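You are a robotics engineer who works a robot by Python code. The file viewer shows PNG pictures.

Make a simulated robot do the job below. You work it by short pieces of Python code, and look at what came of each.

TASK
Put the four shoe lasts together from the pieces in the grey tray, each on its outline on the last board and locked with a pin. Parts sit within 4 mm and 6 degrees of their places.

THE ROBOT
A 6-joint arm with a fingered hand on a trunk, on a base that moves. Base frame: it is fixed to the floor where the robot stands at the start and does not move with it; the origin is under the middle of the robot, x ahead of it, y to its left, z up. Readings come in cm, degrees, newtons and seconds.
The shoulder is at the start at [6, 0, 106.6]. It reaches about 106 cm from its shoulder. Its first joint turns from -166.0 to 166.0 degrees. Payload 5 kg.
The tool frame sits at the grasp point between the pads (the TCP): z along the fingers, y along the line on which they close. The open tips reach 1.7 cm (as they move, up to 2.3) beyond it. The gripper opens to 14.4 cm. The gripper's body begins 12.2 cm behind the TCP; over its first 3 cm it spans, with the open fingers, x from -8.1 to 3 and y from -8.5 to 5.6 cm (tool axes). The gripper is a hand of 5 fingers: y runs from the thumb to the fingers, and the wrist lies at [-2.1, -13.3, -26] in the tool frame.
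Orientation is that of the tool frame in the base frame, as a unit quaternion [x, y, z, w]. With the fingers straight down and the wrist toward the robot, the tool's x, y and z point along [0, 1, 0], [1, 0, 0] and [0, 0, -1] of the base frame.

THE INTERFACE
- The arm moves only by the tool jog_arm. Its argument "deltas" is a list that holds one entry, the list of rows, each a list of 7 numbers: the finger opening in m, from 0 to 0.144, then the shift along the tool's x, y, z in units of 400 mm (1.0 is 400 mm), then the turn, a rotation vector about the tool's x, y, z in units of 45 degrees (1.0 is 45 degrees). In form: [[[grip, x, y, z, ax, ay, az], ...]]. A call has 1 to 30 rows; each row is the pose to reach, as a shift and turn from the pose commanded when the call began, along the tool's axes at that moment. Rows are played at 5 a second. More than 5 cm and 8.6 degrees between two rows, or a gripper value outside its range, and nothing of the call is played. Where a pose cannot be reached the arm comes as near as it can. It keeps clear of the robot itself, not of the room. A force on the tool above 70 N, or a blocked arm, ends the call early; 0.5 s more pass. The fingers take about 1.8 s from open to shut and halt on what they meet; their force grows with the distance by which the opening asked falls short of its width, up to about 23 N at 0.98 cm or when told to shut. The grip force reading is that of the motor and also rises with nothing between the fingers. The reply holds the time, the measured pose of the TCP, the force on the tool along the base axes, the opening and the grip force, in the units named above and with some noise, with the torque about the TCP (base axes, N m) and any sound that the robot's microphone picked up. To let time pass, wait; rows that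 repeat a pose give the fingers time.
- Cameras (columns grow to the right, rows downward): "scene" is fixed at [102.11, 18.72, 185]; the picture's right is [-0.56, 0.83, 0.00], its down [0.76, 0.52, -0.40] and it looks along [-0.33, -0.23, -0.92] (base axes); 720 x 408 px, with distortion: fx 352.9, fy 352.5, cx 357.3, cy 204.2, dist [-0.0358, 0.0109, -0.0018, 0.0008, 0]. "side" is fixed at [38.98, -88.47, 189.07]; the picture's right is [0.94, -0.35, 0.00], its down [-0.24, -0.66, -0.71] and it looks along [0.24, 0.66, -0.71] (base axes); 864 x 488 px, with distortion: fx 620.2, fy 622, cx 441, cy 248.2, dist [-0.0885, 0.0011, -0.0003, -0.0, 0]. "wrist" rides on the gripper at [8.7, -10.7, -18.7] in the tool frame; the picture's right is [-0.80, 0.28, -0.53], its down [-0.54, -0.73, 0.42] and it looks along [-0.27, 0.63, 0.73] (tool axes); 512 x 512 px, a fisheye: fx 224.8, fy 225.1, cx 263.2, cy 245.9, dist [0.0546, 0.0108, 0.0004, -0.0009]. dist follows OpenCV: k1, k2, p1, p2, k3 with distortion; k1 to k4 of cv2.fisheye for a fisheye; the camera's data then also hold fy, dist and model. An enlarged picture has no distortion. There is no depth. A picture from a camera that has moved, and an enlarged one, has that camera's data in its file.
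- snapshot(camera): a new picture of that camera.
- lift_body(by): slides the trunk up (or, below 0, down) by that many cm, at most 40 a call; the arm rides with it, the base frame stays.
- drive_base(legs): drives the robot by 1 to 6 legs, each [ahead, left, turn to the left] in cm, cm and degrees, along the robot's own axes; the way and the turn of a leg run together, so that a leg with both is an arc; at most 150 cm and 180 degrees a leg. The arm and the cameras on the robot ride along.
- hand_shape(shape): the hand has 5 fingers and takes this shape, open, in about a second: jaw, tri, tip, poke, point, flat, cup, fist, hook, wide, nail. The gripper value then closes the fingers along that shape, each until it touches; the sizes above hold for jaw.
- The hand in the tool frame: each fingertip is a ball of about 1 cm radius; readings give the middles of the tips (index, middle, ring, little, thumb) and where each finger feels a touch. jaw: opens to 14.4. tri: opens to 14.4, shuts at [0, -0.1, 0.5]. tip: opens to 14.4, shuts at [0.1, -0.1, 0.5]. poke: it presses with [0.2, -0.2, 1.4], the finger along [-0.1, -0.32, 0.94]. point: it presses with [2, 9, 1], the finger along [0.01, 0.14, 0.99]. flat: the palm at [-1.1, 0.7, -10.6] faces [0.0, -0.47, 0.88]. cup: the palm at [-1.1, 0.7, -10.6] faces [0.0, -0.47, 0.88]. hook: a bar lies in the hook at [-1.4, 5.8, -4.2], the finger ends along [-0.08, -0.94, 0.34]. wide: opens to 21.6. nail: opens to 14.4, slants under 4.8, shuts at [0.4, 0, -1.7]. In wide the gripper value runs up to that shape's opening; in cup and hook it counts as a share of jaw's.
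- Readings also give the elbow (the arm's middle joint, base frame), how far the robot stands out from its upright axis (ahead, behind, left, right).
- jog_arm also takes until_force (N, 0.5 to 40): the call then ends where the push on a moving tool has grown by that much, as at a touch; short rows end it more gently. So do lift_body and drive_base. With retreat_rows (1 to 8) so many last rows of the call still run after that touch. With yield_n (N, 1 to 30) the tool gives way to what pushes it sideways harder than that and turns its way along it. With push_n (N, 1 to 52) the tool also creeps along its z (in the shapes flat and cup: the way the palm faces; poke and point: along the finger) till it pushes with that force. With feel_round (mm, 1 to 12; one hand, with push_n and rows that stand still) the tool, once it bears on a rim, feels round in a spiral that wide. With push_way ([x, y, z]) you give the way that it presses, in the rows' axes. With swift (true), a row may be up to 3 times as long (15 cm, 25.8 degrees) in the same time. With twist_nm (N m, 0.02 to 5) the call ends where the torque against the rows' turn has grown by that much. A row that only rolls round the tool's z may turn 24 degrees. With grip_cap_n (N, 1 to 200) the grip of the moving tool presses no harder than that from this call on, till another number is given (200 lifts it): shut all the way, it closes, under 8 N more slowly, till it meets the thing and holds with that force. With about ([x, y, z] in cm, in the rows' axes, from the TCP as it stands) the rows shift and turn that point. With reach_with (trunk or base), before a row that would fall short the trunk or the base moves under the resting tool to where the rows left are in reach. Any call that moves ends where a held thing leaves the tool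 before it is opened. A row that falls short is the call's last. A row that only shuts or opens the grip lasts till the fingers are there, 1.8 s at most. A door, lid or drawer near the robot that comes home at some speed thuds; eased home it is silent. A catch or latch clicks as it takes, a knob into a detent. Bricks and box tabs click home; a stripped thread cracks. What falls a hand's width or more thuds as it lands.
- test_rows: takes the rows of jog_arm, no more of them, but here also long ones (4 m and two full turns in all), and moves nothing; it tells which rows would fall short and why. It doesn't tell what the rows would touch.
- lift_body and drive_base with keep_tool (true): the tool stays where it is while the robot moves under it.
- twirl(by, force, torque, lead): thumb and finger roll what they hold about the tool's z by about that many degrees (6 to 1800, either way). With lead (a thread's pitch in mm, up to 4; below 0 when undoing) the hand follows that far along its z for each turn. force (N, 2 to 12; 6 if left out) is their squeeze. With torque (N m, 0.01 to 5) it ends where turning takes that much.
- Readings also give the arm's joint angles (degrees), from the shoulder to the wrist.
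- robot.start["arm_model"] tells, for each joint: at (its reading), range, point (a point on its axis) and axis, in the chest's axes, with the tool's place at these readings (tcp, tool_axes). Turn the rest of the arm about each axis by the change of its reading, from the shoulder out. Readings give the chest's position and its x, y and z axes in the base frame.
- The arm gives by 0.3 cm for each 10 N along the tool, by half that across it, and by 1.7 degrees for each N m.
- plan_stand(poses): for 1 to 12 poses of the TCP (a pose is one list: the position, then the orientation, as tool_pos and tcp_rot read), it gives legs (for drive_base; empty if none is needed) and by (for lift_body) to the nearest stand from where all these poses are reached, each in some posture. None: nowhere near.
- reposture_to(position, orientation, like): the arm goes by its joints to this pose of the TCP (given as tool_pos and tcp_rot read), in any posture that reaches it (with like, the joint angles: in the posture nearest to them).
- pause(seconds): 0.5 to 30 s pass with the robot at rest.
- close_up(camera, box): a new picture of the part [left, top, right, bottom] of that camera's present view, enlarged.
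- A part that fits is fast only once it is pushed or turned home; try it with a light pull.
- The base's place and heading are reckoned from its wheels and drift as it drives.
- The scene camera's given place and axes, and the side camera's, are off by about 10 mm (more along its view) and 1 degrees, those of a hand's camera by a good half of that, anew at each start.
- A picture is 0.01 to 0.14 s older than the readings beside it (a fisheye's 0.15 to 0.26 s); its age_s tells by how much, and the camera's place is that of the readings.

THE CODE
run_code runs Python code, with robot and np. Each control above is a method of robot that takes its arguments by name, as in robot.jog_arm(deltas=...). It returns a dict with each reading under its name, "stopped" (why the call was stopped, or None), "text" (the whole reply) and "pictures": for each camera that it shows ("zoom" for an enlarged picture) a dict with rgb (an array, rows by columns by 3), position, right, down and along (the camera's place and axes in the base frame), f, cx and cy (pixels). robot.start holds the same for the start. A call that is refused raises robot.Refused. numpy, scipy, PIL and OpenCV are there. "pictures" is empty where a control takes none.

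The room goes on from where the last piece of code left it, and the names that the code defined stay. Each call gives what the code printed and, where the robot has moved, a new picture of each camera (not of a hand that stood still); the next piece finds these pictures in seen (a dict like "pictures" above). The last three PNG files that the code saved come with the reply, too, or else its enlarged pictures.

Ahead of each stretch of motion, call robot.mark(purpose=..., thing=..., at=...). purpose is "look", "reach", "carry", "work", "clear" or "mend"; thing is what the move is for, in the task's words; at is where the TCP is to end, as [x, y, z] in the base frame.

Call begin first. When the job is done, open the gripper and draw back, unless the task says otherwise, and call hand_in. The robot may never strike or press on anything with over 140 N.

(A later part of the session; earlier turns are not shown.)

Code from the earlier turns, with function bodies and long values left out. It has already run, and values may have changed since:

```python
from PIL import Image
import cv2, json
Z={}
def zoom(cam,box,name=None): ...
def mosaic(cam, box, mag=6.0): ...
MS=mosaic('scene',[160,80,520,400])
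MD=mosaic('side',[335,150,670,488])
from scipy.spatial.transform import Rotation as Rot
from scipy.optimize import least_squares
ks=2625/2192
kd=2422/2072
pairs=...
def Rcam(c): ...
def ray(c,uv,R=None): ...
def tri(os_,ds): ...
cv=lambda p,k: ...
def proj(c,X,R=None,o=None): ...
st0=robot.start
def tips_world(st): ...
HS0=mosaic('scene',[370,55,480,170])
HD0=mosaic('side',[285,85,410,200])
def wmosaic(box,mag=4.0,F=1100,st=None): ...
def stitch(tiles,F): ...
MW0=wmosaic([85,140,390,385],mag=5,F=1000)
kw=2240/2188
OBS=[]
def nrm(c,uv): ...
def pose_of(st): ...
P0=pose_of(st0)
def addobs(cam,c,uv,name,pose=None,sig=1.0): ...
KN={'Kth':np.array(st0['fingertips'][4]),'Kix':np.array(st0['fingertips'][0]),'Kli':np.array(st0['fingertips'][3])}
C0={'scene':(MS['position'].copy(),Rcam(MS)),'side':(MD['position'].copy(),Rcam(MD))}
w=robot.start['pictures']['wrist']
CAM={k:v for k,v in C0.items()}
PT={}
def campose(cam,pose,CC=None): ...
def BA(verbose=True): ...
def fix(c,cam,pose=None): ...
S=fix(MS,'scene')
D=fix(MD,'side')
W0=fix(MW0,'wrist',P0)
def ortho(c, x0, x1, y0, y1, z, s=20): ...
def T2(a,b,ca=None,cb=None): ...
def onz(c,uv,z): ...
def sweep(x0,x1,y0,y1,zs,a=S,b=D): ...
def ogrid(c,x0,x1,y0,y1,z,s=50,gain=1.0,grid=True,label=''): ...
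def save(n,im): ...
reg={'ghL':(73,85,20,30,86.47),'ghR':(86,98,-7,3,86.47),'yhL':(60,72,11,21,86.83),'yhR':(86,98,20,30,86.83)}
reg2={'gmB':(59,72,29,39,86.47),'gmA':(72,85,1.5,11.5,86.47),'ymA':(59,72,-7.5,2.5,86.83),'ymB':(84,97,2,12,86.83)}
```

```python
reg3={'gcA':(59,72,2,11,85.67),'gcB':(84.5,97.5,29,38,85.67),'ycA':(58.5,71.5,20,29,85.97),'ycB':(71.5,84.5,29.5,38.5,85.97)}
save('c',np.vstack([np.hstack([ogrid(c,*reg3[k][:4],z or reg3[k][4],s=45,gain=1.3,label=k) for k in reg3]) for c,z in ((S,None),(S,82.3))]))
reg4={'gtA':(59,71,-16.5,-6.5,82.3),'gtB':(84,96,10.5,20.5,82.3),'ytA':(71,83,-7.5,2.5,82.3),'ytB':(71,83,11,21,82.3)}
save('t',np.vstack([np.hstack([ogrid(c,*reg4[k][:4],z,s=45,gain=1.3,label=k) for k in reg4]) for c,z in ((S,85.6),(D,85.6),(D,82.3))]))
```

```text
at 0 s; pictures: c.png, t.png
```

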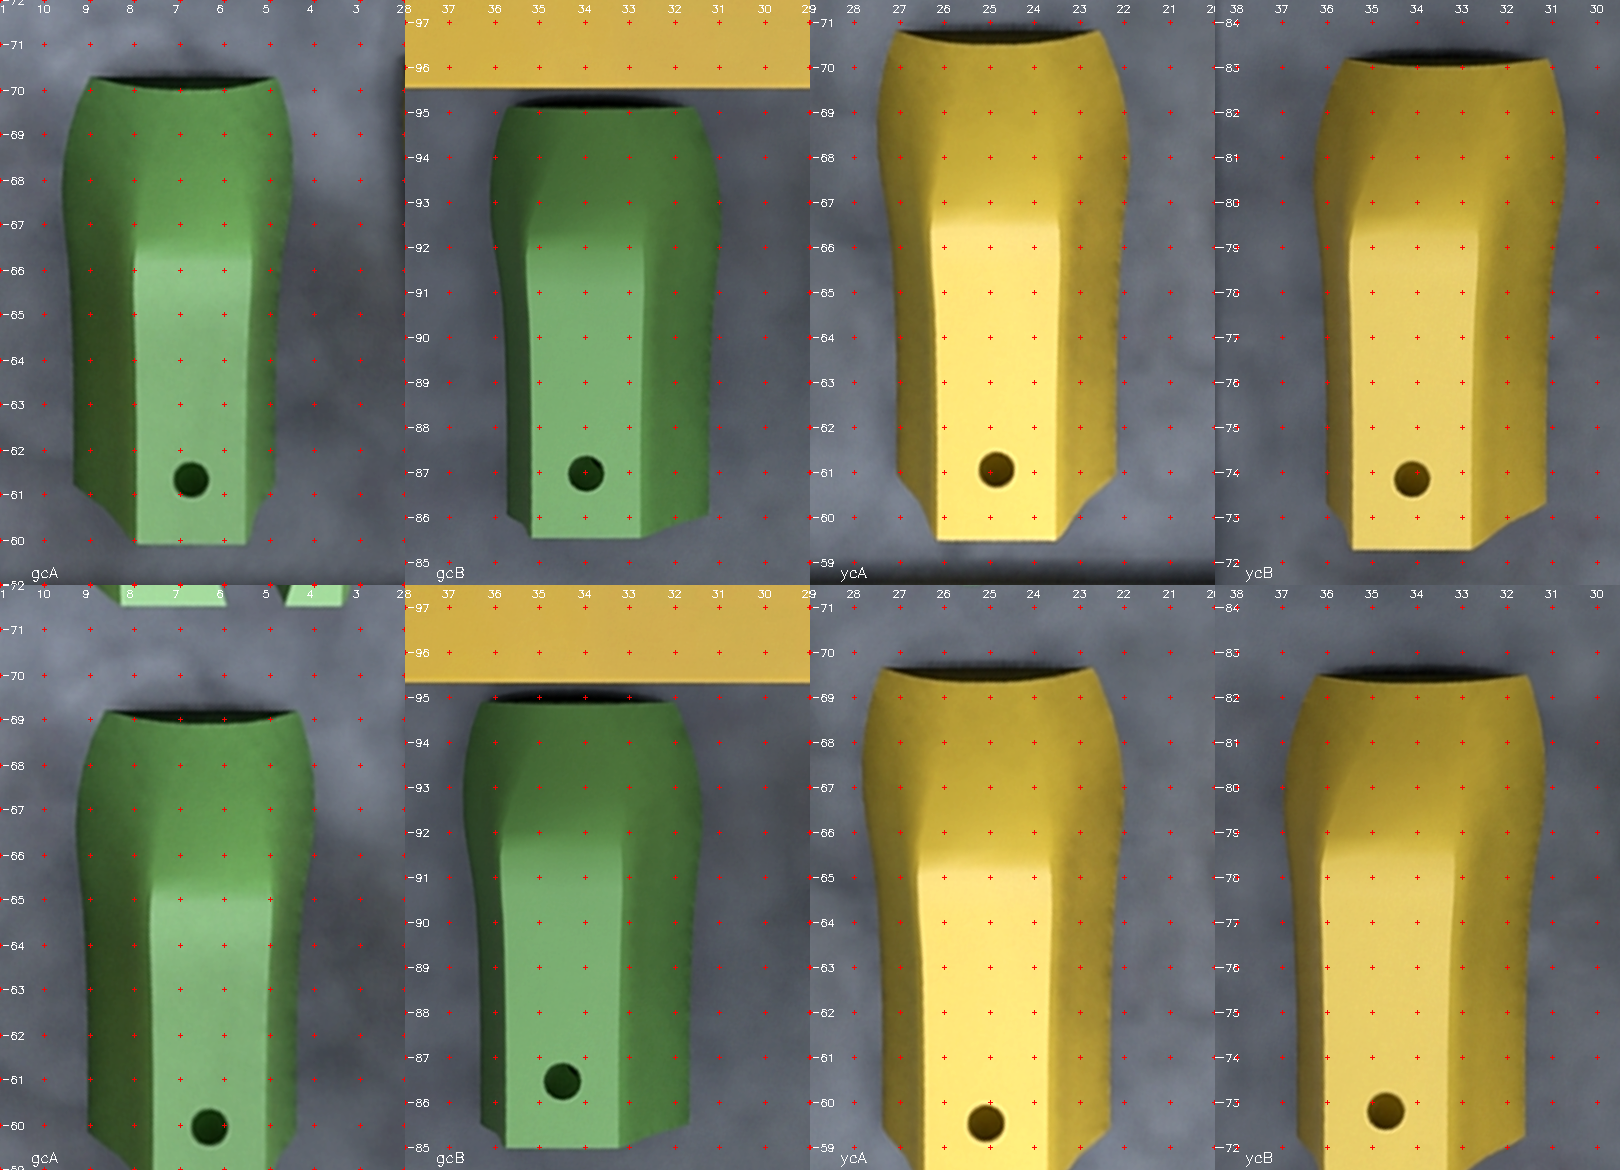

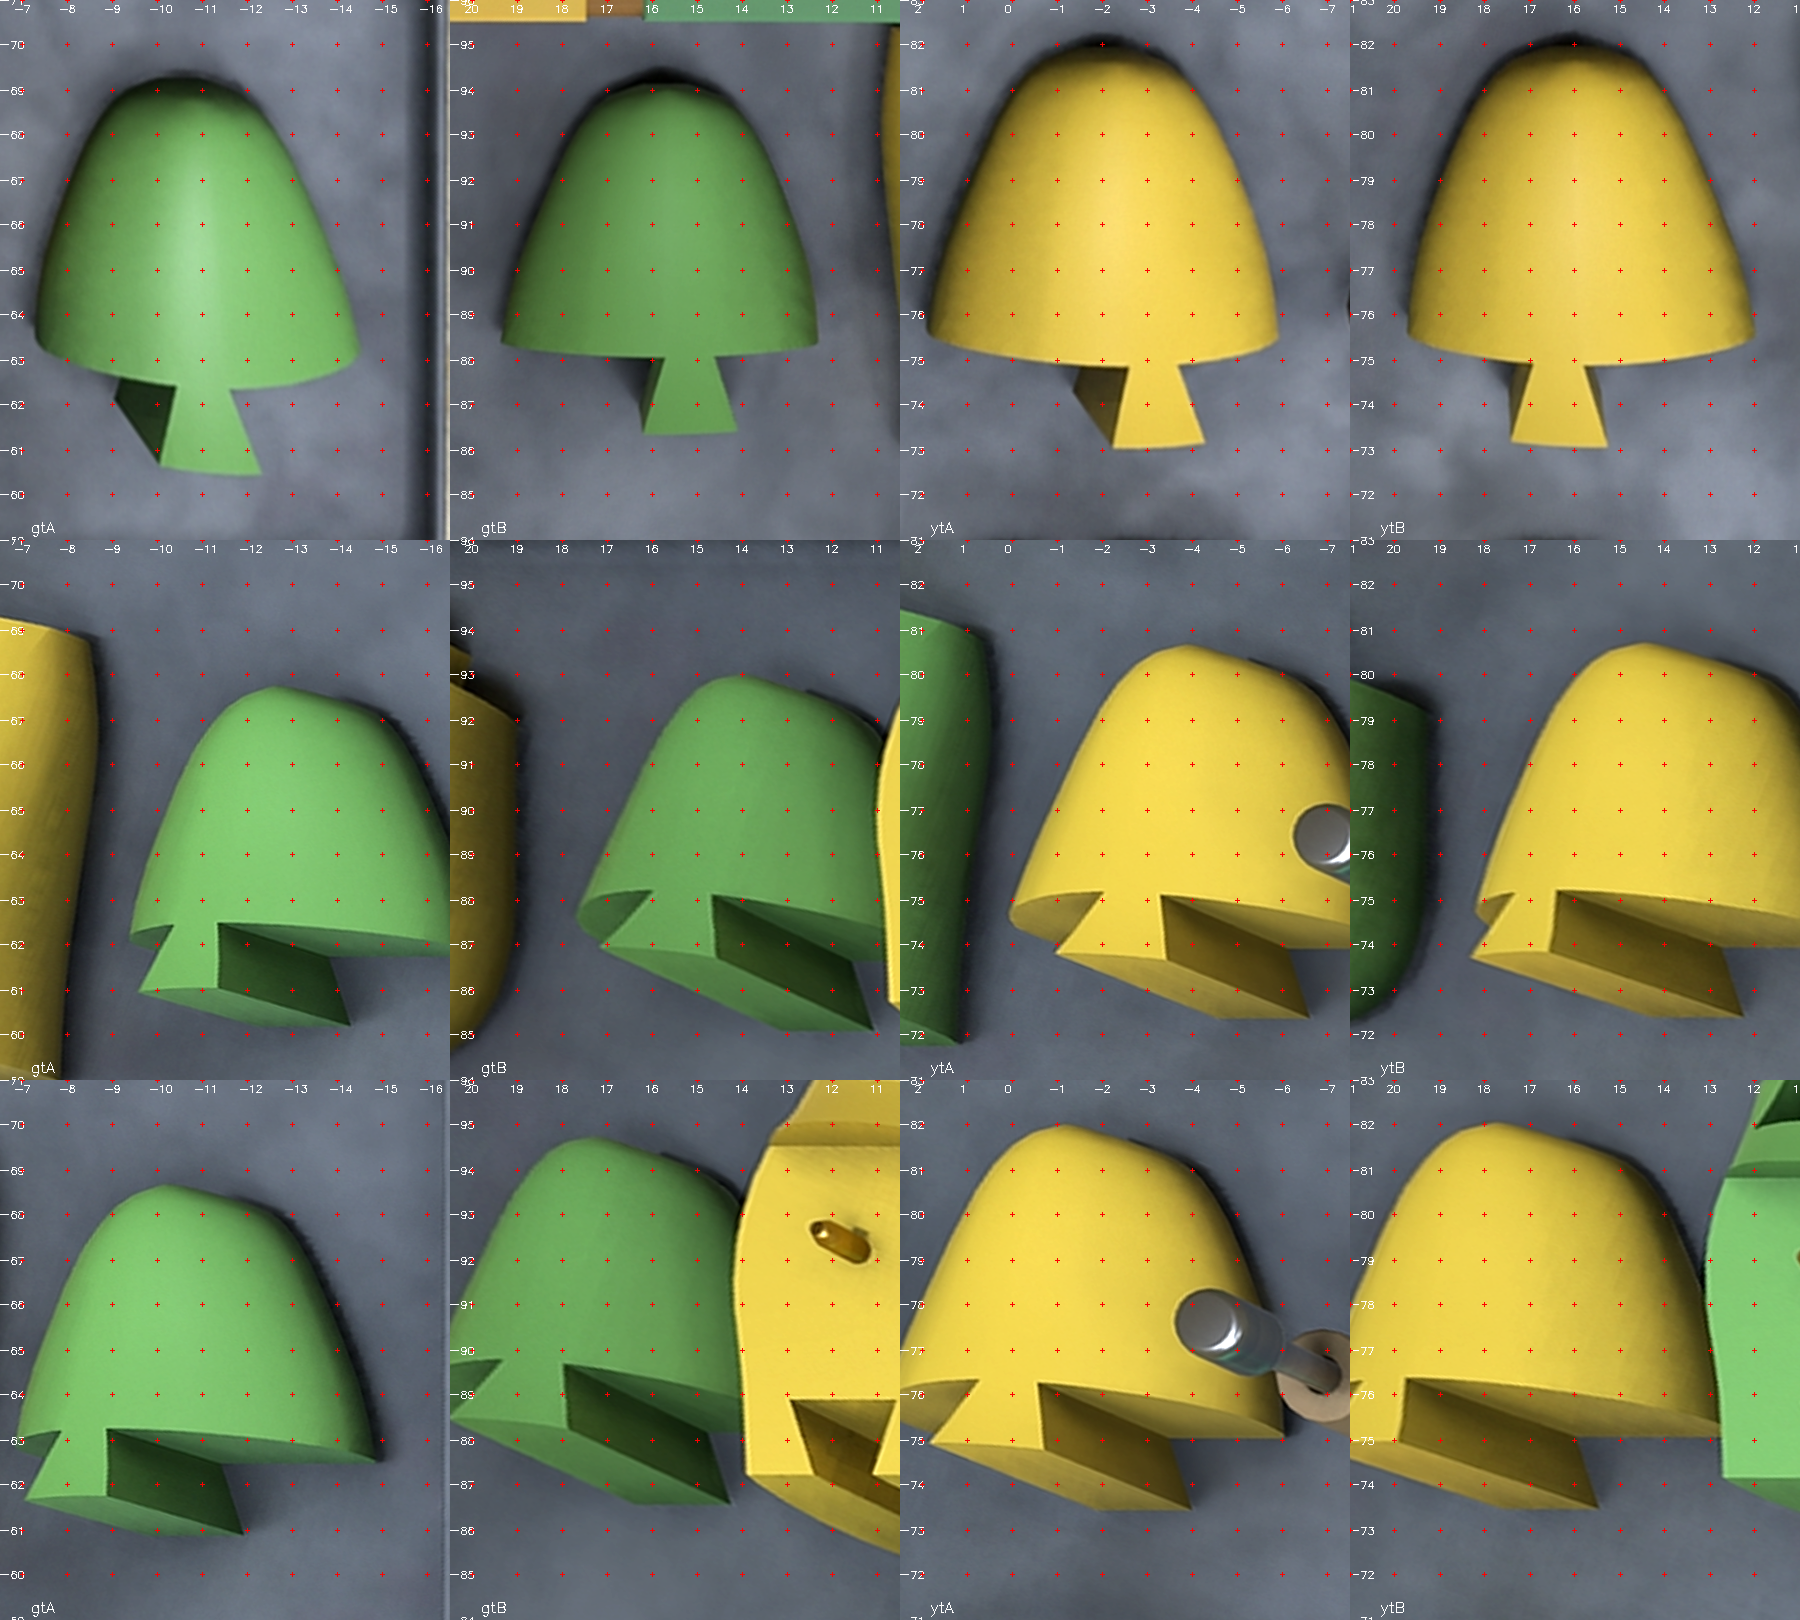

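```python
AM=robot.start['arm_model']
AT=np.array(AM['at']);AP=np.array(AM['point']);AX=np.array(AM['axis'],float)
for i in range(7):
    if i!=2: AX[i]/=np.linalg.norm(AX[i])
RNG=np.array(AM['range'])
def fk(q,chest=np.array([0.03,0.1,106.63]),Rc=np.eye(3),links=False):
    R=np.eye(3);t=np.zeros(3);pts=[]
    for i in range(7):
        pts.append(R@AP[i]+t)
        if i==2: continue
        Ri=Rot.from_rotvec(AX[i]*np.radians(q[i]-AT[i])).as_matrix()
        t=R@(AP[i]-Ri@AP[i])+t; R=R@Ri
    p=chest+Rc@(R@np.array(AM['tcp'])+t); Rt=Rc@R@np.array(AM['tool_axes']).T
    if links: return p,Rt,[chest+Rc@a for a in pts]
    return p,Rt
def ik(p,R,q0,chest,Rc=np.eye(3)):
    ii=[0,1,3,4,5,6]
    def f(x):
        q=np.zeros(7);q[ii]=x; a,b=fk(q,chest,Rc)
        return np.r_[a-p,Rot.from_matrix(b@R.T).as_rotvec()*30]
    s=least_squares(f,np.array(q0)[ii],bounds=(RNG[ii,0],RNG[ii,1]))
    q=np.zeros(7);q[ii]=s.x; return q,np.linalg.norm(s.fun)
def RA(tilt,yaw=0):
    R=np.array([[-1,0,0],[0,1,0],[0,0,-1.]]).T
    return Rot.from_euler('z',yaw,degrees=True).as_matrix()@Rot.from_euler('y',-tilt,degrees=True).as_matrix()@R
print(RA(25))
tg={'gcB':(90,34,85),'gmB':(65,34,85),'ghR':(90,-2.5,85),'gtA':(64,-11,84),'37Rtoe':(82,-58,84.5),'37Rheel':(66,-58,86),'34Lheel':(66,-25,86),'pin37R':(69,-58,98),'p4':(93,-14,97)}
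for tilt in (15,20,25):
  for base in ((14,-22),(18,-22),(18,-18)):
    ch=np.array([base[0],base[1],106.6]); print('tilt',tilt,'base',base)
    out=[]
    for k,p in tg.items():
        q,e=ik(np.array(p,float),RA(tilt),[-9,20,0,80,-60,52,-40],ch)
        out.append(f"{k}:{q[[0,1,3,4,5,6]].round().astype(int).tolist()}{'' if e<.05 else ' FAIL%.1f'%e}")
    print('  ',' '.join(out))
print('handle',T2(cv((709,985),kw),cv((0,0),kd),W0,D) if 0 else '')
zoom('side',[300,150,500,488],'front')
```

```text
[[-0.90630779  0.          0.42261826]
 [ 0.          1.          0.        ]
 [-0.42261826  0.         -0.90630779]]
tilt 15 base (14, -22)
   gcB:[-33, 81, 12, 10, 66, -89] FAIL1.0 gmB:[-47, 36, 92, 40, 25, -94] ghR:[-5, 47, 74, 31, 61, -134] gtA:[3, 13, 130, 49, 51, -161] 37Rtoe:[40, 68, 36, 0, 110, -172] FAIL1.7 37Rheel:[46, 41, 80, 3, 92, -172] FAIL5.6 34Lheel:[21, 17, 121, 32, 66, -168] pin37R:[45, 36, 70, -2, 107, -172] FAIL4.8 p4:[4, 45, 59, 17, 83, -136]
tilt 15 base (18, -22)
   gcB:[-35, 67, 37, 17, 54, -90] gmB:[-50, 33, 98, 44, 21, -94] ghR:[-6, 40, 85, 35, 57, -137] gtA:[4, 8, 137, 50, 50, -164] 37Rtoe:[41, 59, 52, 2, 103, -172] FAIL2.6 37Rheel:[48, 36, 87, 2, 89, -172] FAIL6.6 34Lheel:[24, 12, 128, 32, 66, -171] pin37R:[47, 31, 78, -2, 104, -172] FAIL5.8 p4:[5, 37, 72, 20, 78, -138]
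tilt 15 base (18, -18)
   gcB:[-32, 60, 50, 22, 51, -96] gmB:[-47, 29, 104, 52, 21, -104] ghR:[-2, 40, 85, 34, 59, -140] gtA:[10, 9, 136, 46, 54, -167] 37Rtoe:[43, 64, 42, -1, 108, -172] FAIL3.6 37Rheel:[50, 40, 80, 0, 92, -172] FAIL7.4 34Lheel:[28, 14, 124, 27, 69, -172] FAIL0.6 pin37R:[49, 35, 71, -4, 106, -172] FAIL6.8 p4:[8, 38, 70, 19, 82, -141]
tilt 20 base (14, -22)
   gcB:[-34, 74, 24, 13, 56, -90] gmB:[-48, 35, 95, 45, 17, -97] ghR:[-6, 43, 80, 38, 54, -140] gtA:[3, 11, 134, 57, 48, -170] 37Rtoe:[40, 63, 44, 6, 102, -172] FAIL2.8 37Rheel:[46, 39, 83, 7, 87, -172] FAIL7.1 34Lheel:[22, 14, 124, 36, 63, -172] FAIL0.8 pin37R:[45, 34, 74, 2, 102, -172] FAIL5.8 p4:[5, 41, 67, 23, 75, -139]
tilt 20 base (18, -22)
   gcB:[-36, 62, 48, 21, 44, -92] gmB:[-51, 31, 101, 49, 14, -97] ghR:[-6, 38, 90, 42, 51, -143] gtA:[4, 6, 141, 58, 48, -172] FAIL0.1 37Rtoe:[41, 56, 57, 7, 96, -172] FAIL3.9 37Rheel:[48, 34, 90, 6, 85, -172] FAIL8.1 34Lheel:[23, 9, 130, 35, 62, -172] FAIL1.6 pin37R:[47, 29, 81, 2, 99, -172] FAIL6.9 p4:[5, 34, 78, 26, 72, -142]
tilt 20 base (18, -18)
   gcB:[-33, 56, 58, 27, 41, -99] gmB:[-49, 27, 107, 62, 14, -112] ghR:[-2, 37, 91, 41, 54, -147] gtA:[10, 6, 139, 51, 51, -172] FAIL0.7 37Rtoe:[44, 61, 47, 4, 101, -172] FAIL4.7 37Rheel:[50, 38, 83, 4, 88, -172] FAIL8.9 34Lheel:[27, 11, 127, 30, 65, -172] FAIL2.4 pin37R:[49, 33, 75, 0, 102, -172] FAIL7.9 p4:[8, 34, 77, 24, 75, -145]
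tilt 25 base (14, -22)
   gcB:[-35, 66, 40, 19, 43, -93] gmB:[-50, 33, 99, 54, 10, -105] ghR:[-6, 41, 86, 46, 48, -147] gtA:[2, 9, 136, 60, 45, -172] FAIL1.5 37Rtoe:[40, 60, 50, 10, 96, -172] FAIL4.2 37Rheel:[46, 37, 86, 10, 83, -172] FAIL8.7 34Lheel:[20, 12, 126, 39, 59, -172] FAIL2.7 pin37R:[46, 32, 78, 6, 97, -172] FAIL7.1 p4:[5, 37, 74, 29, 68, -144]
tilt 25 base (18, -22)
   gcB:[-37, 58, 56, 25, 35, -95] gmB:[-53, 30, 104, 62, 7, -109] ghR:[-6, 35, 95, 51, 45, -151] gtA:[2, 3, 143, 61, 44, -172] FAIL1.9 37Rtoe:[42, 53, 62, 11, 91, -172] FAIL5.4 37Rheel:[48, 32, 92, 9, 81, -172] FAIL9.8 34Lheel:[22, 6, 133, 38, 59, -172] FAIL3.4 pin37R:[47, 27, 85, 6, 95, -172] FAIL8.2 p4:[5, 31, 84, 32, 66, -147]
tilt 25 base (18, -18)
   gcB:[-34, 53, 64, 32, 33, -103] gmB:[-50, 26, 110, 86, 8, -135] ghR:[-2, 35, 96, 49, 49, -155] gtA:[8, 3, 142, 54, 48, -172] FAIL2.5 37Rtoe:[44, 59, 52, 8, 96, -172] FAIL6.0 37Rheel:[50, 37, 86, 7, 84, -172] FAIL10.5 34Lheel:[26, 9, 129, 33, 62, -172] FAIL4.2 pin37R:[49, 31, 78, 4, 98, -172] FAIL9.1 p4:[9, 31, 83, 30, 69, -150]
handle
at 0 s; pictures: 066_zoom.png
```

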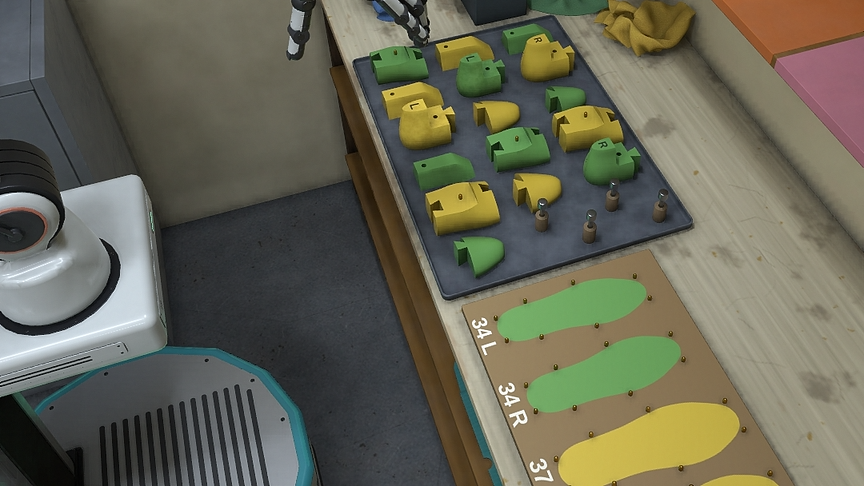

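```python
def RB(tilt,yaw=0):
    R=np.array([[1,0,0],[0,-1,0],[0,0,-1.]]).T
    return Rot.from_euler('z',yaw,degrees=True).as_matrix()@Rot.from_euler('y',-tilt,degrees=True).as_matrix()@R
for tilt in (0,10,20):
  for base,zc in (((14,-3),106.6),((18,-3),106.6),((18,-3),116)):
    ch=np.array([base[0],base[1],zc]); print('tilt',tilt,'base',base,zc)
    out=[]
    for k,p in tg.items():
        q,e=ik(np.array(p,float),RB(tilt),[-9,20,0,80,-60,52,60],ch)
        out.append(f"{k}:{q[[0,1,3,4,5,6]].round().astype(int).tolist()}{'' if e<.05 else ' FAIL%.1f'%e}")
    print('  ',' '.join(out))
Image.fromarray(cv2.resize(robot.start['pictures']['scene']['rgb'],None,fx=2,fy=2,interpolation=cv2.INTER_CUBIC)).save('sc.png')
```

```text
tilt 0 base (14, -3) 106.6
   gcB:[-37, 80, 12, -76, 127, 77] FAIL5.7 gmB:[-50, 47, 72, -58, 110, 110] ghR:[-12, 53, 62, -64, 92, 87] gtA:[-7, 16, 125, -64, 64, 113] 37Rtoe:[35, 61, 48, -55, 63, 56] 37Rheel:[43, 37, 87, -58, 43, 69] 34Lheel:[11, 17, 120, -67, 57, 102] pin37R:[42, 33, 76, -52, 58, 51] p4:[-2, 51, 49, -68, 101, 66]
tilt 0 base (18, -3) 106.6
   gcB:[-38, 80, 12, -80, 134, 74] FAIL3.4 gmB:[-52, 43, 80, -56, 107, 115] ghR:[-12, 46, 75, -63, 87, 93] gtA:[-8, 11, 132, -65, 63, 116] 37Rtoe:[37, 54, 61, -55, 57, 61] 37Rheel:[46, 33, 94, -59, 39, 71] 34Lheel:[12, 12, 127, -68, 54, 104] pin37R:[44, 28, 84, -51, 54, 52] p4:[-2, 42, 64, -66, 94, 73]
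tilt 0 base (18, -3) 116
   gcB:[-38, 87, 12, -73, 124, 84] FAIL3.4 gmB:[-52, 52, 79, -51, 97, 123] ghR:[-12, 54, 75, -62, 79, 101] gtA:[-8, 25, 132, -71, 53, 133] 37Rtoe:[37, 62, 61, -58, 50, 70] 37Rheel:[46, 43, 94, -70, 33, 87] 34Lheel:[12, 25, 128, -78, 47, 123] pin37R:[44, 34, 89, -56, 44, 65] p4:[-2, 47, 69, -64, 84, 84]
tilt 10 base (14, -3) 106.6
   gcB:[-39, 81, 12, -78, 123, 86] FAIL3.1 gmB:[-53, 43, 80, -60, 101, 125] ghR:[-12, 46, 76, -65, 77, 105] gtA:[-8, 12, 133, -71, 56, 131] 37Rtoe:[37, 54, 63, -51, 46, 70] 37Rheel:[47, 34, 95, -56, 29, 79] 34Lheel:[12, 12, 128, -74, 46, 119] pin37R:[44, 28, 85, -44, 44, 59] p4:[-2, 41, 66, -64, 83, 85]
tilt 10 base (18, -3) 106.6
   gcB:[-40, 81, 12, -81, 129, 84] FAIL0.9 gmB:[-56, 40, 86, -58, 99, 129] ghR:[-13, 40, 86, -65, 74, 110] gtA:[-9, 7, 140, -72, 55, 133] 37Rtoe:[39, 48, 73, -52, 41, 74] 37Rheel:[50, 30, 101, -57, 25, 81] 34Lheel:[14, 7, 135, -76, 44, 121] pin37R:[47, 24, 92, -43, 40, 58] p4:[-2, 34, 78, -64, 79, 90]
tilt 10 base (18, -3) 116
   gcB:[-40, 88, 12, -75, 120, 93] FAIL1.0 gmB:[-56, 49, 86, -54, 89, 137] ghR:[-13, 49, 86, -66, 66, 120] gtA:[-9, 23, 139, -84, 47, 156] 37Rtoe:[39, 56, 72, -60, 34, 86] 37Rheel:[50, 40, 101, -81, 20, 109] 34Lheel:[14, 22, 135, -94, 39, 147] pin37R:[47, 31, 96, -52, 30, 74] p4:[-2, 40, 82, -64, 69, 101]
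tilt 20 base (14, -3) 106.6
   gcB:[-40, 82, 12, -80, 119, 96] FAIL0.7 gmB:[-56, 41, 87, -64, 95, 139] ghR:[-13, 41, 87, -69, 65, 124] gtA:[-9, 9, 141, -83, 50, 152] 37Rtoe:[39, 49, 74, -51, 30, 84] 37Rheel:[50, 31, 102, -61, 14, 96] 34Lheel:[14, 9, 136, -89, 37, 143] pin37R:[47, 25, 93, -36, 29, 64] p4:[-2, 34, 80, -65, 68, 103]
tilt 20 base (18, -3) 106.6
   gcB:[-42, 68, 38, -74, 108, 110] gmB:[-59, 38, 92, -62, 94, 143] ghR:[-14, 35, 96, -71, 63, 129] gtA:[-10, 4, 147, -84, 50, 154] 37Rtoe:[41, 44, 82, -54, 25, 89] 37Rheel:[53, 28, 107, -65, 11, 100] 34Lheel:[15, 4, 142, -92, 36, 146] pin37R:[51, 21, 99, -33, 26, 61] p4:[-2, 28, 90, -66, 65, 107]
tilt 20 base (18, -3) 116
   gcB:[-42, 76, 36, -71, 102, 117] gmB:[-59, 48, 91, -60, 85, 152] ghR:[-14, 45, 95, -75, 57, 141] gtA:[-10, 22, 143, -95, 46, 172] FAIL1.6 37Rtoe:[41, 53, 81, -71, 20, 110] 37Rheel:[53, 39, 106, -128, 12, 163] 34Lheel:[15, 20, 141, -115, 37, 172] FAIL0.6 pin37R:[51, 28, 102, -52, 15, 86] p4:[-2, 35, 93, -70, 57, 120]
at 0 s; pictures: sc.png
```

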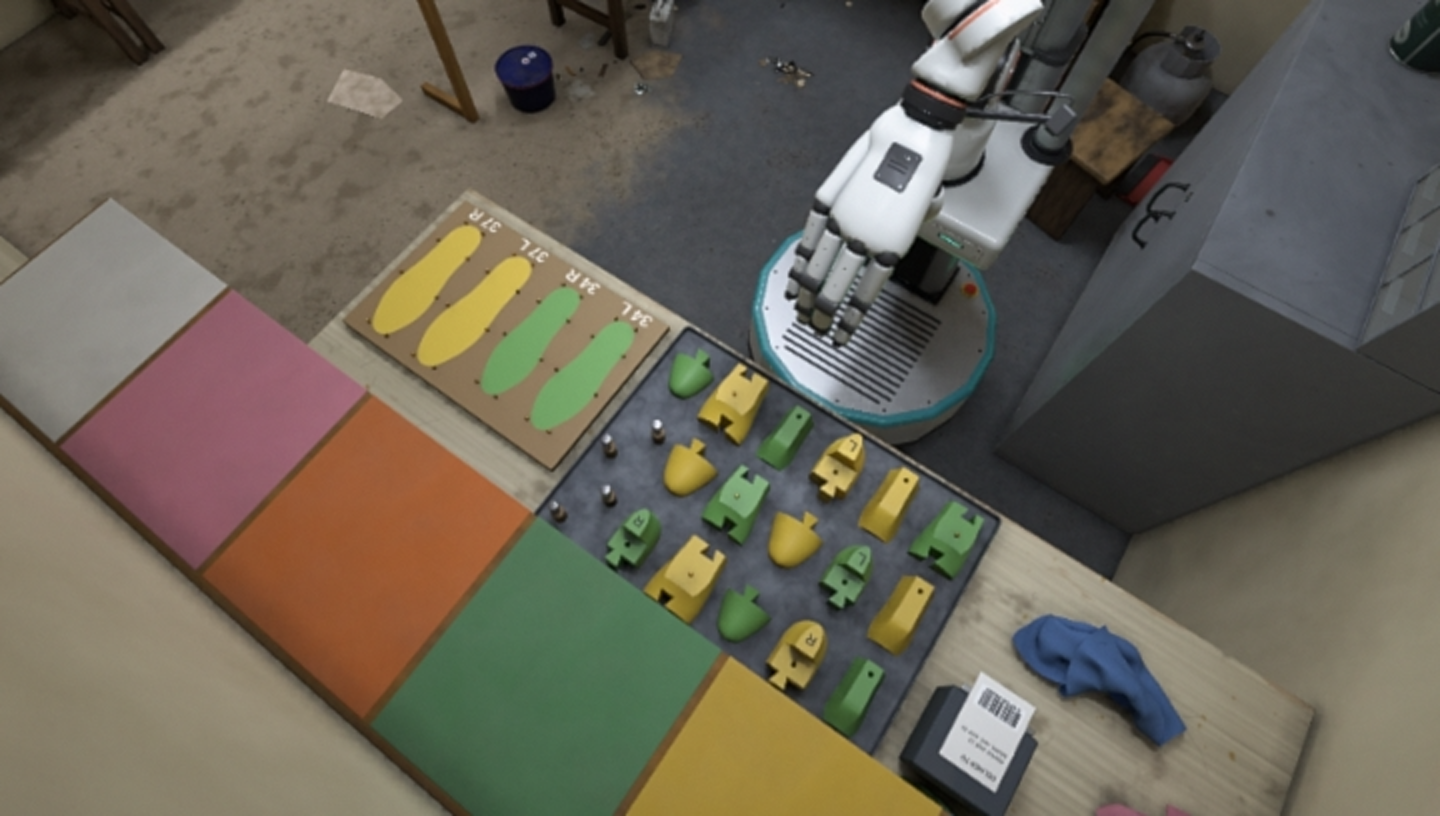

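```python
F=fix(Z['front'],'side')
def line_xz(obs):
    # a line parallel to y seen as points in several cameras -> x,z
    A=[];b=[]
    for c,uv in obs:
        d=ray(c,uv); n=np.array([d[2],-d[0]]); n/=np.linalg.norm(n); A.append(n); b.append(n@c['position'][[0,2]])
    return np.linalg.lstsq(np.array(A),np.array(b),rcond=None)[0].round(1)
print('lowest front edge',line_xz([(W0,cv((160,880),kw)),(W0,cv((930,1222),kw)),(F,(348,158)),(F,(467,484))]))
print('table front edge',line_xz([(W0,cv((1750,1462),kw)),(S,cv((1800,945),ks)),(S,cv((2150,1158),ks))]))
for uv in [(865,1062),(1262,1255),(1238,1263)]:
    print('teal',[onz(W0,cv(uv,kw),z).round(0) for z in (20,40,60)])
print('teal side',[onz(D,cv((425,1338),kd),z).round(0) for z in (20,40,60)])
print('handle',[onz(W0,cv((709,987),kw),z).round(0) for z in (68,72,76)])
print('low edge',[onz(W0,cv((930,1222),kw),z).round(0) for z in (0,10,20,40)],[onz(F,(348,158),z).round(0) for z in (0,10,20,40)])
tg={'gcB':(90,34,85),'gcBup':(90,34,92),'yhR':(90,25,85),'gmB':(65,34,85),'gtA':(64,-11,84),'37Rtoe':(81.5,-58,84.5),'37Rtoeup':(81.5,-58,93),'37Rheel':(66,-58,86),'34Lheel':(66,-25,86)}
for tilt in (0,8):
  for base in ((19,3),(19,7),(21,5)):
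    ch=np.array([base[0],base[1],106.6]); print('tilt',tilt,'base',base)
    out=[]
    for k,p in tg.items():
        q,e=ik(np.array(p,float),RB(tilt),[-9,20,0,80,-60,52,60],ch)
        out.append(f"{k}:{q[[1,3,5,6]].round().astype(int).tolist()}{'' if e<.05 else ' FAIL%.1f'%e}")
    print('  ',' '.join(out))
```

```text
lowest front edge [ 67.2 -64.1]
table front edge [56.  81.3]
teal [array([ 68., -14.,  20.]), array([63., -8., 40.]), array([59., -3., 60.])]
teal [array([ 68., -71.,  20.]), array([ 63., -55.,  40.]), array([ 59., -39.,  60.])]
teal [array([ 66., -67.,  20.]), array([ 62., -52.,  40.]), array([ 58., -37.,  60.])]
teal side [array([64.,  8., 20.]), array([61., -4., 40.]), array([ 58., -15.,  60.])]
handle [array([57., 10., 68.]), array([56., 10., 72.]), array([55., 11., 76.])]
low edge [array([ 59., -35.,   0.]), array([ 58., -31.,  10.]), array([ 57., -27.,  20.]), array([ 54., -20.,  40.])] [array([60., 97., -0.]), array([59., 87., 10.]), array([57., 77., 20.]), array([55., 57., 40.])]
tilt 0 base (19, 3)
   gcB:[80, 12, 138, 68] FAIL0.2 gcBup:[75, 12, 146, 59] FAIL0.8 yhR:[59, 51, 110, 90] gmB:[35, 93, 99, 119] gtA:[9, 135, 58, 114] 37Rtoe:[60, 51, 58, 53] 37Rtoeup:[55, 46, 66, 44] 37Rheel:[39, 85, 39, 61] 34Lheel:[13, 126, 49, 101]
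tilt 0 base (19, 7)
   gcB:[67, 37, 120, 84] gcBup:[64, 32, 131, 73] yhR:[55, 59, 104, 92] gmB:[31, 99, 95, 120] gtA:[10, 134, 54, 112] 37Rtoe:[68, 36, 63, 44] 37Rtoeup:[65, 28, 73, 34] 37Rheel:[44, 77, 41, 54] 34Lheel:[15, 123, 46, 98]
tilt 0 base (21, 5)
   gcB:[65, 41, 119, 87] gcBup:[62, 36, 130, 76] yhR:[53, 62, 104, 95] gmB:[32, 99, 96, 121] gtA:[7, 138, 55, 114] 37Rtoe:[59, 51, 56, 51] 37Rtoeup:[55, 47, 65, 42] 37Rheel:[39, 84, 38, 58] 34Lheel:[11, 128, 47, 100]
tilt 8 base (19, 3)
   gcB:[65, 42, 113, 97] gcBup:[62, 37, 122, 88] yhR:[53, 63, 97, 105] gmB:[33, 98, 93, 130] gtA:[6, 141, 51, 128] 37Rtoe:[54, 62, 44, 62] 37Rtoeup:[49, 58, 53, 52] 37Rheel:[36, 91, 28, 66] 34Lheel:[9, 132, 40, 114]
tilt 8 base (19, 7)
   gcB:[58, 53, 105, 102] gcBup:[55, 50, 113, 94] yhR:[49, 70, 92, 107] gmB:[29, 105, 89, 131] gtA:[6, 140, 47, 126] 37Rtoe:[60, 50, 48, 54] 37Rtoeup:[56, 46, 57, 45] 37Rheel:[41, 82, 30, 57] 34Lheel:[11, 129, 37, 111]
tilt 8 base (21, 5)
   gcB:[57, 55, 105, 104] gcBup:[53, 52, 113, 96] yhR:[48, 72, 93, 109] gmB:[29, 104, 91, 132] gtA:[3, 144, 48, 128] 37Rtoe:[54, 62, 43, 59] 37Rtoeup:[49, 58, 51, 50] 37Rheel:[37, 89, 27, 62] 34Lheel:[8, 134, 37, 114]
at 0 s; pictures: none, as the robot has not moved
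```

```python
robot.mark(purpose='reach',thing='heel piece of last 37 L',at=[73.3,13.4,113.2])
r=robot.hand_shape(shape='tri'); print(r['text'])
r=robot.drive_base(legs=[[20,5.5,0]]); print(r['text'])
LAST=r
```

```text
t: 0.9
tool_pos: [53.24, 7.92, 113.2]
tcp_rot: [0.707, 0.707, -0.001, 0.001]
force: [0.8, 0.2, 1.1]
moment: [0.0, -0.01, -0.02]
opening: 14.32
grasp_force: 0.1
shape: tri
fingertips: [[1.18, 8.1, 0.54], [-1.16, 8.21, 0.69], [-3.61, -0.96, -7.1], [-5.19, -1.26, -8.2], [0.02, -8.3, 0.29]]
joint angles: [-9.5, -17.4, 0.0, 115.9, -22.0, 52.7, -0.5]
elbow: [-0.8, -1.13, 141.5]
trunk travel left (down, up): [-47.5, 11.5]
robot x, y, heading: [0.03, -0.08, 0.1]
stands out: [64.0, 31.9, 31.9, 31.9]
chest position: [0.03, 0.1, 106.63]
chest axes: [[1.0, 0.0, -0.0003], [0.0, 1.0, -0.0005], [0.0003, 0.0005, 1.0]]
t: 2.8
tool_pos: [73.47, 13.21, 113.32]
tcp_rot: [0.708, 0.706, -0.001, 0.0]
force: [-0.7, -0.2, 0.4]
moment: [0.0, 0.02, -0.01]
opening: 14.34
grasp_force: 0.0
shape: tri
fingertips: [[1.18, 8.1, 0.54], [-1.16, 8.21, 0.69], [-3.53, -0.98, -7.82], [-5.17, -1.2, -8.65], [0.02, -8.3, 0.29]]
joint angles: [-9.5, -17.3, 0.0, 115.8, -21.9, 52.7, -0.7]
elbow: [19.58, 4.27, 141.49]
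trunk travel left (down, up): [-47.5, 11.5]
robot x, y, heading: [20.19, 5.33, 0.1]
stands out: [64.0, 31.9, 31.9, 31.9]
chest position: [20.28, 5.59, 106.58]
chest axes: [[1.0, -0.0038, -0.0005], [0.0038, 1.0, -0.0005], [0.0005, 0.0005, 1.0]]
at 3 s; pictures: scene, wrist, side
```

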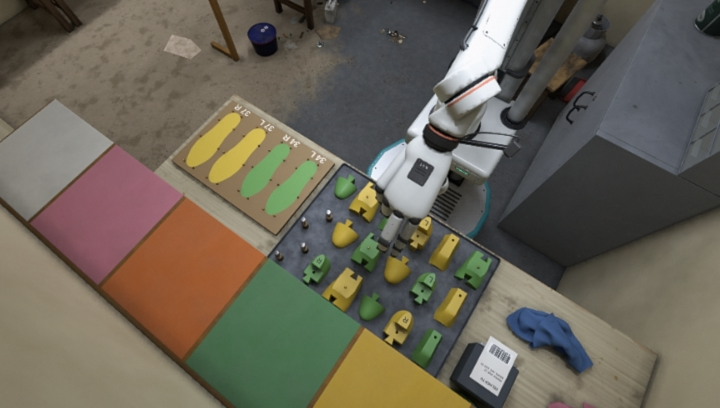

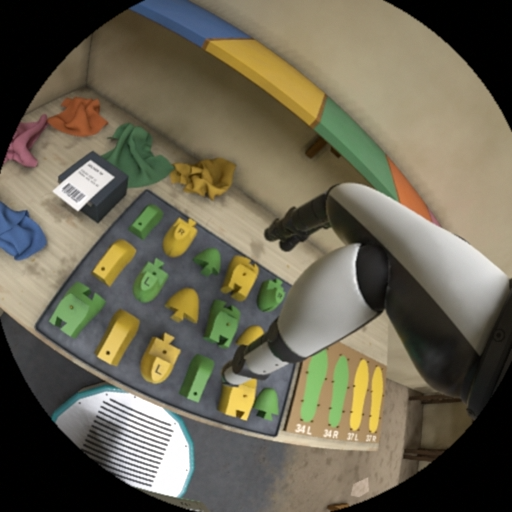

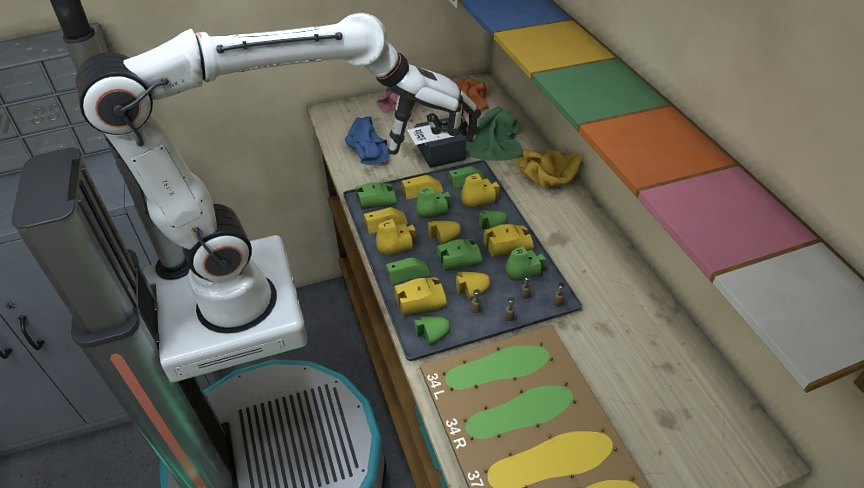

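```python
def still(n=6):
    # average of several readings taken with pictures (no motion)
    return robot.snapshot(camera='wrist')
r=robot.snapshot(camera='wrist'); print(r.keys(), r['text'])
print({a:(b if a!='rgb' else b.shape) for a,b in r['pictures']['wrist'].items()})
print({a:(b if a!='rgb' else b.shape) for a,b in seen['scene'].items()})
P1=pose_of(LAST)
HS1=mosaic('scene',[365,135,470,262]); HD1=mosaic('side',[370,50,500,165])
MW1=wmosaic([40,190,400,450],mag=5,F=1000)
save('hs',HS1['rgb']); save('hd',HD1['rgb']); print(HS1['rgb'].shape,HD1['rgb'].shape,MW1['rgb'].shape)
```

```text
dict_keys(['stopped', 'text', 'taken', 'pictures']) taken
{'position': array([ 62.77,  22.03, 131.89]), 'right': array([ 0.2835, -0.7966,  0.5339]), 'down': array([-0.7278, -0.5412, -0.421 ]), 'along': array([ 0.6244, -0.2693, -0.7332]), 'f': 224.8, 'cx': 263.2, 'cy': 245.9, 'fy': 225.1, 'dist': array([ 0.0546,  0.0108,  0.0004, -0.0009]), 'model': 'fisheye', 'age_s': 0.199, 'rgb': (512, 512, 3)}
{'position': array([102.11,  18.72, 185.  ]), 'right': array([-0.5643,  0.8256,  0.    ]), 'down': array([ 0.7566,  0.5171, -0.4003]), 'along': array([-0.3305, -0.2259, -0.9164]), 'f': 352.9, 'cx': 357.3, 'cy': 204.2, 'fy': 352.5, 'dist': array([-0.0358,  0.0109, -0.0018,  0.0008,  0.    ]), 'model': 'radial', 'age_s': 0.133, 'rgb': (408, 720, 3)}
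(1111, 726, 3) (911, 881, 3) (2584, 4289, 3)
at 3 s; pictures: hs.png, hd.png
```

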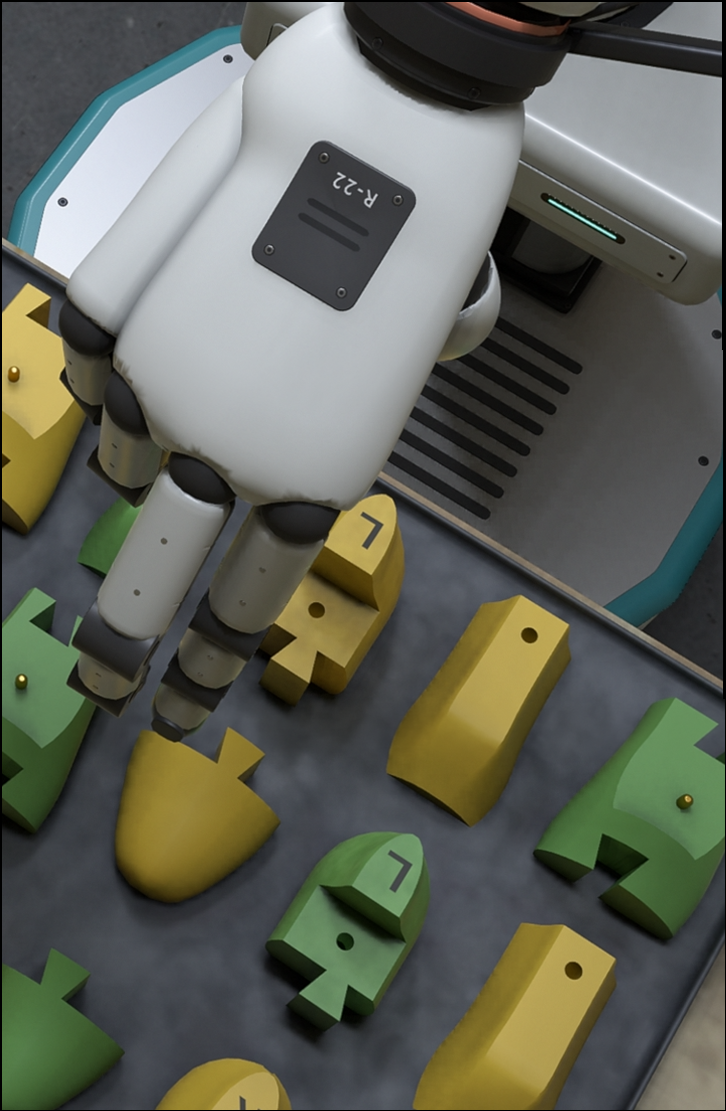

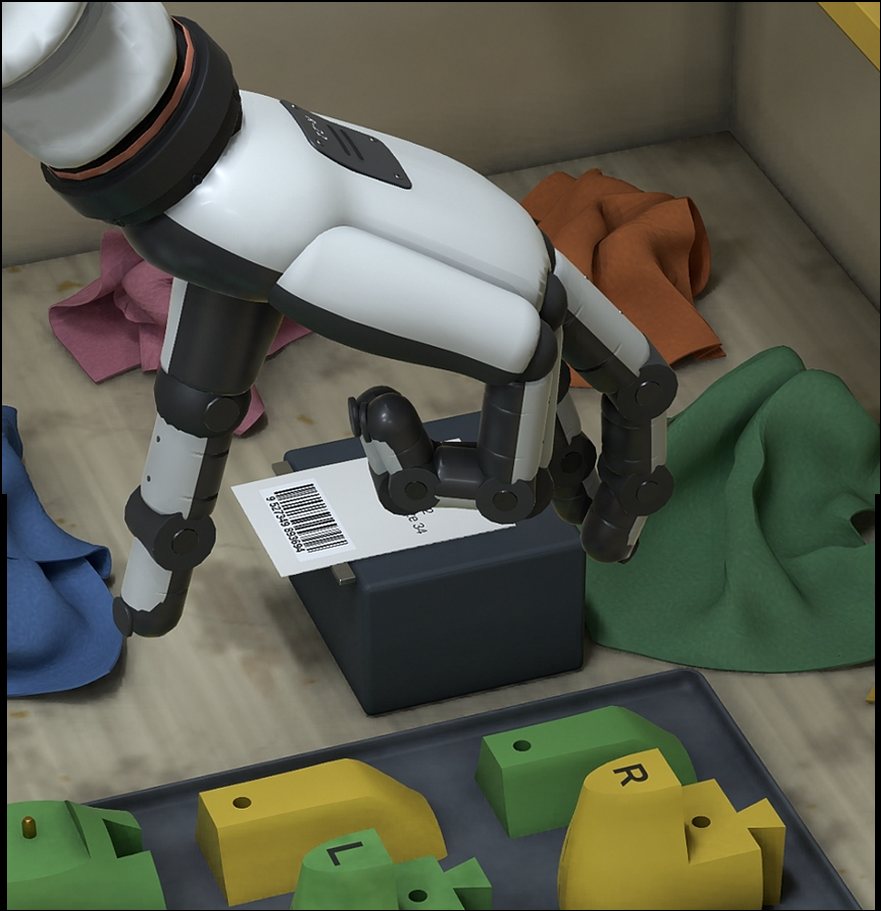

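```python
def gray(im): return cv2.cvtColor(im,cv2.COLOR_RGB2GRAY).astype(np.float32)
def match(ca,cb,X,h=0.9,m=0.9,s=25):
    A=gray(ortho(ca,X[0]-h,X[0]+h,X[1]-h,X[1]+h,X[2],s)); B=gray(ortho(cb,X[0]-h-m,X[0]+h+m,X[1]-h-m,X[1]+h+m,X[2],s))
    c=cv2.matchTemplate(B,A,cv2.TM_CCOEFF_NORMED); _,mx,_,(u,v)=cv2.minMaxLoc(c)
    if not(0<u<c.shape[1]-1 and 0<v<c.shape[0]-1): return None,0
    du=(c[v,u-1]-c[v,u+1])/(2*(c[v,u-1]-2*c[v,u]+c[v,u+1])); dv=(c[v-1,u]-c[v+1,u])/(2*(c[v-1,u]-2*c[v,u]+c[v+1,u]))
    u0=(X[0]*0+ (int((2*h+2*m)*s)-int(2*h*s))/2)
    d=np.array([-( (v+dv)/s-m ),-( (u+du)/s-m ),0]); return X+d,mx
# planar marks
PL={k:PT[k].copy() for k in ('gcA','gcB','ycA','ycB','ghL','ghR','yhL','yhR')}
for i,y in enumerate((-23.0,-24.5,-27.6,-33.9,-35.3,-38.6,-45.1,-46.5,-49.7,-55.9,-57.3,-60.5)): PL['T%d'%i]=np.array([60.3,y,83.3])
for i,(x,y) in enumerate(((84.5,-25.8),(84.5,-35.9),(86.6,-47.8),(86.6,-58.0))): PL['U%d'%i]=np.array([x,y,83.3])
PL.update(Sg1=np.array([61.6,35.9,86.47]),Sg2=np.array([74.4,4.8,86.47]),Sy1=np.array([61.1,-4.3,86.83]),Sy2=np.array([86.75,8.5,86.83]))
W1=fix(MW1,'wrist',P1)
def addmatch(c,ref=S,names=None,thr=0.8,sig=1.0,m=0.9,show=True):
    out=[]
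    for n,X in PL.items():
        if names and n not in names: continue
        uv=proj(c,X)[0]
        if not(20<uv[0]<c['rgb'].shape[1]-20 and 20<uv[1]<c['rgb'].shape[0]-20): continue
        Y,q=match(ref,c,X,h=0.8,m=m)
        if Y is None or q<thr: continue
        addobs(c['cam'],c,proj(c,Y)[0],n,c['pose'],sig=sig); out.append((n,(Y-X)[:2].round(2).tolist(),round(q,2)))
    if show: print(c['cam'],out)
# the old hand-picked holes make way for matched ones
OBS[:]=[o for o in OBS if o[2] not in PL]
for n,X in PL.items(): addobs('scene',MS,proj(S,X)[0],n,sig=0.5); PT[n]=X.copy()
addmatch(D,sig=0.7,m=0.4); addmatch(W0,sig=0.7,m=0.4); addmatch(W1,sig=0.7)
for n,a in (('H1',(324,157.5)),('H2',(398,200)),('H3',(269,249.5)),('H4',(341.5,292.5))): addobs('scene',HS1,a,n,P1)
addobs('side',HD1,(397.5,177),'H3',P1,sig=2); addobs('side',HD1,(311.5,144),'H1',P1,sig=2)
addobs('side',HD1,(152,606),'Kth',P1,sig=6)
```

```text
side [('gcA', [-0.05, -0.02], 0.97), ('gcB', [-0.02, -0.0], 0.98), ('ycA', [-0.03, 0.03], 0.99), ('ycB', [0.0, 0.0], 0.99), ('ghL', [0.03, 0.05], 0.97), ('ghR', [0.0, 0.01], 0.92), ('yhL', [-0.01, 0.04], 0.99), ('yhR', [0.02, 0.03], 0.94), ('T0', [-0.01, 0.01], 0.98), ('T1', [-0.0, 0.01], 0.98), ('T2', [-0.02, 0.02], 0.98), ('T3', [-0.01, 0.01], 0.97), ('T4', [-0.0, 0.01], 0.98), ('T5', [-0.0, 0.02], 0.97), ('T6', [-0.01, 0.01], 0.97), ('T7', [-0.01, 0.0], 0.98), ('U0', [-0.0, 0.04], 0.99), ('U1', [0.0, 0.03], 0.99), ('U2', [-0.0, 0.01], 1.0), ('Sg1', [0.02, 0.07], 0.99), ('Sg2', [0.0, 0.0], 0.99), ('Sy1', [0.0, 0.01], 0.98), ('Sy2', [-0.0, 0.01], 0.97)]
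wrist [('gcA', [-0.04, 0.02], 0.99), ('gcB', [0.0, 0.02], 0.97), ('ycA', [-0.03, 0.05], 0.99), ('ycB', [0.01, 0.03], 0.98), ('T3', [-0.01, 0.02], 0.98), ('T4', [-0.01, 0.02], 0.98), ('T5', [-0.01, 0.04], 0.98), ('T6', [-0.02, 0.03], 0.97), ('T7', [-0.02, 0.03], 0.97), ('T8', [-0.01, -0.01], 0.98), ('T9', [-0.03, 0.03], 0.96), ('T10', [-0.04, 0.02], 0.96), ('T11', [-0.04, 0.02], 0.95), ('Sg1', [0.03, 0.05], 0.99), ('Sg2', [0.01, 0.01], 0.98), ('Sy1', [0.0, 0.02], 0.99), ('Sy2', [0.03, -0.0], 0.97)]
wrist [('gcA', [0.21, -0.08], 0.99), ('gcB', [0.29, -0.12], 0.98), ('ycA', [0.26, -0.05], 0.97), ('ycB', [0.31, -0.08], 0.99), ('ghL', [0.32, -0.1], 0.92), ('yhL', [0.26, -0.09], 0.99), ('T0', [0.18, -0.16], 0.98), ('T1', [0.18, -0.16], 0.98), ('T2', [0.17, -0.18], 0.99), ('T3', [0.16, -0.18], 0.97), ('T4', [0.16, -0.17], 0.97), ('T5', [0.16, -0.18], 0.97), ('T6', [0.14, -0.2], 0.97), ('T7', [0.14, -0.21], 0.97), ('T8', [0.14, -0.26], 0.97), ('T9', [0.11, -0.23], 0.94), ('T10', [0.1, -0.24], 0.93), ('T11', [0.09, -0.24], 0.94), ('U1', [0.22, -0.23], 0.99), ('U2', [0.2, -0.22], 0.99), ('U3', [0.17, -0.25], 0.98), ('Sg1', [0.3, -0.05], 0.99), ('Sg2', [0.24, -0.14], 0.99), ('Sy1', [0.23, -0.11], 1.0), ('Sy2', [0.26, -0.17], 0.95)]
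at 3 s; pictures: none, as the robot has not moved
```

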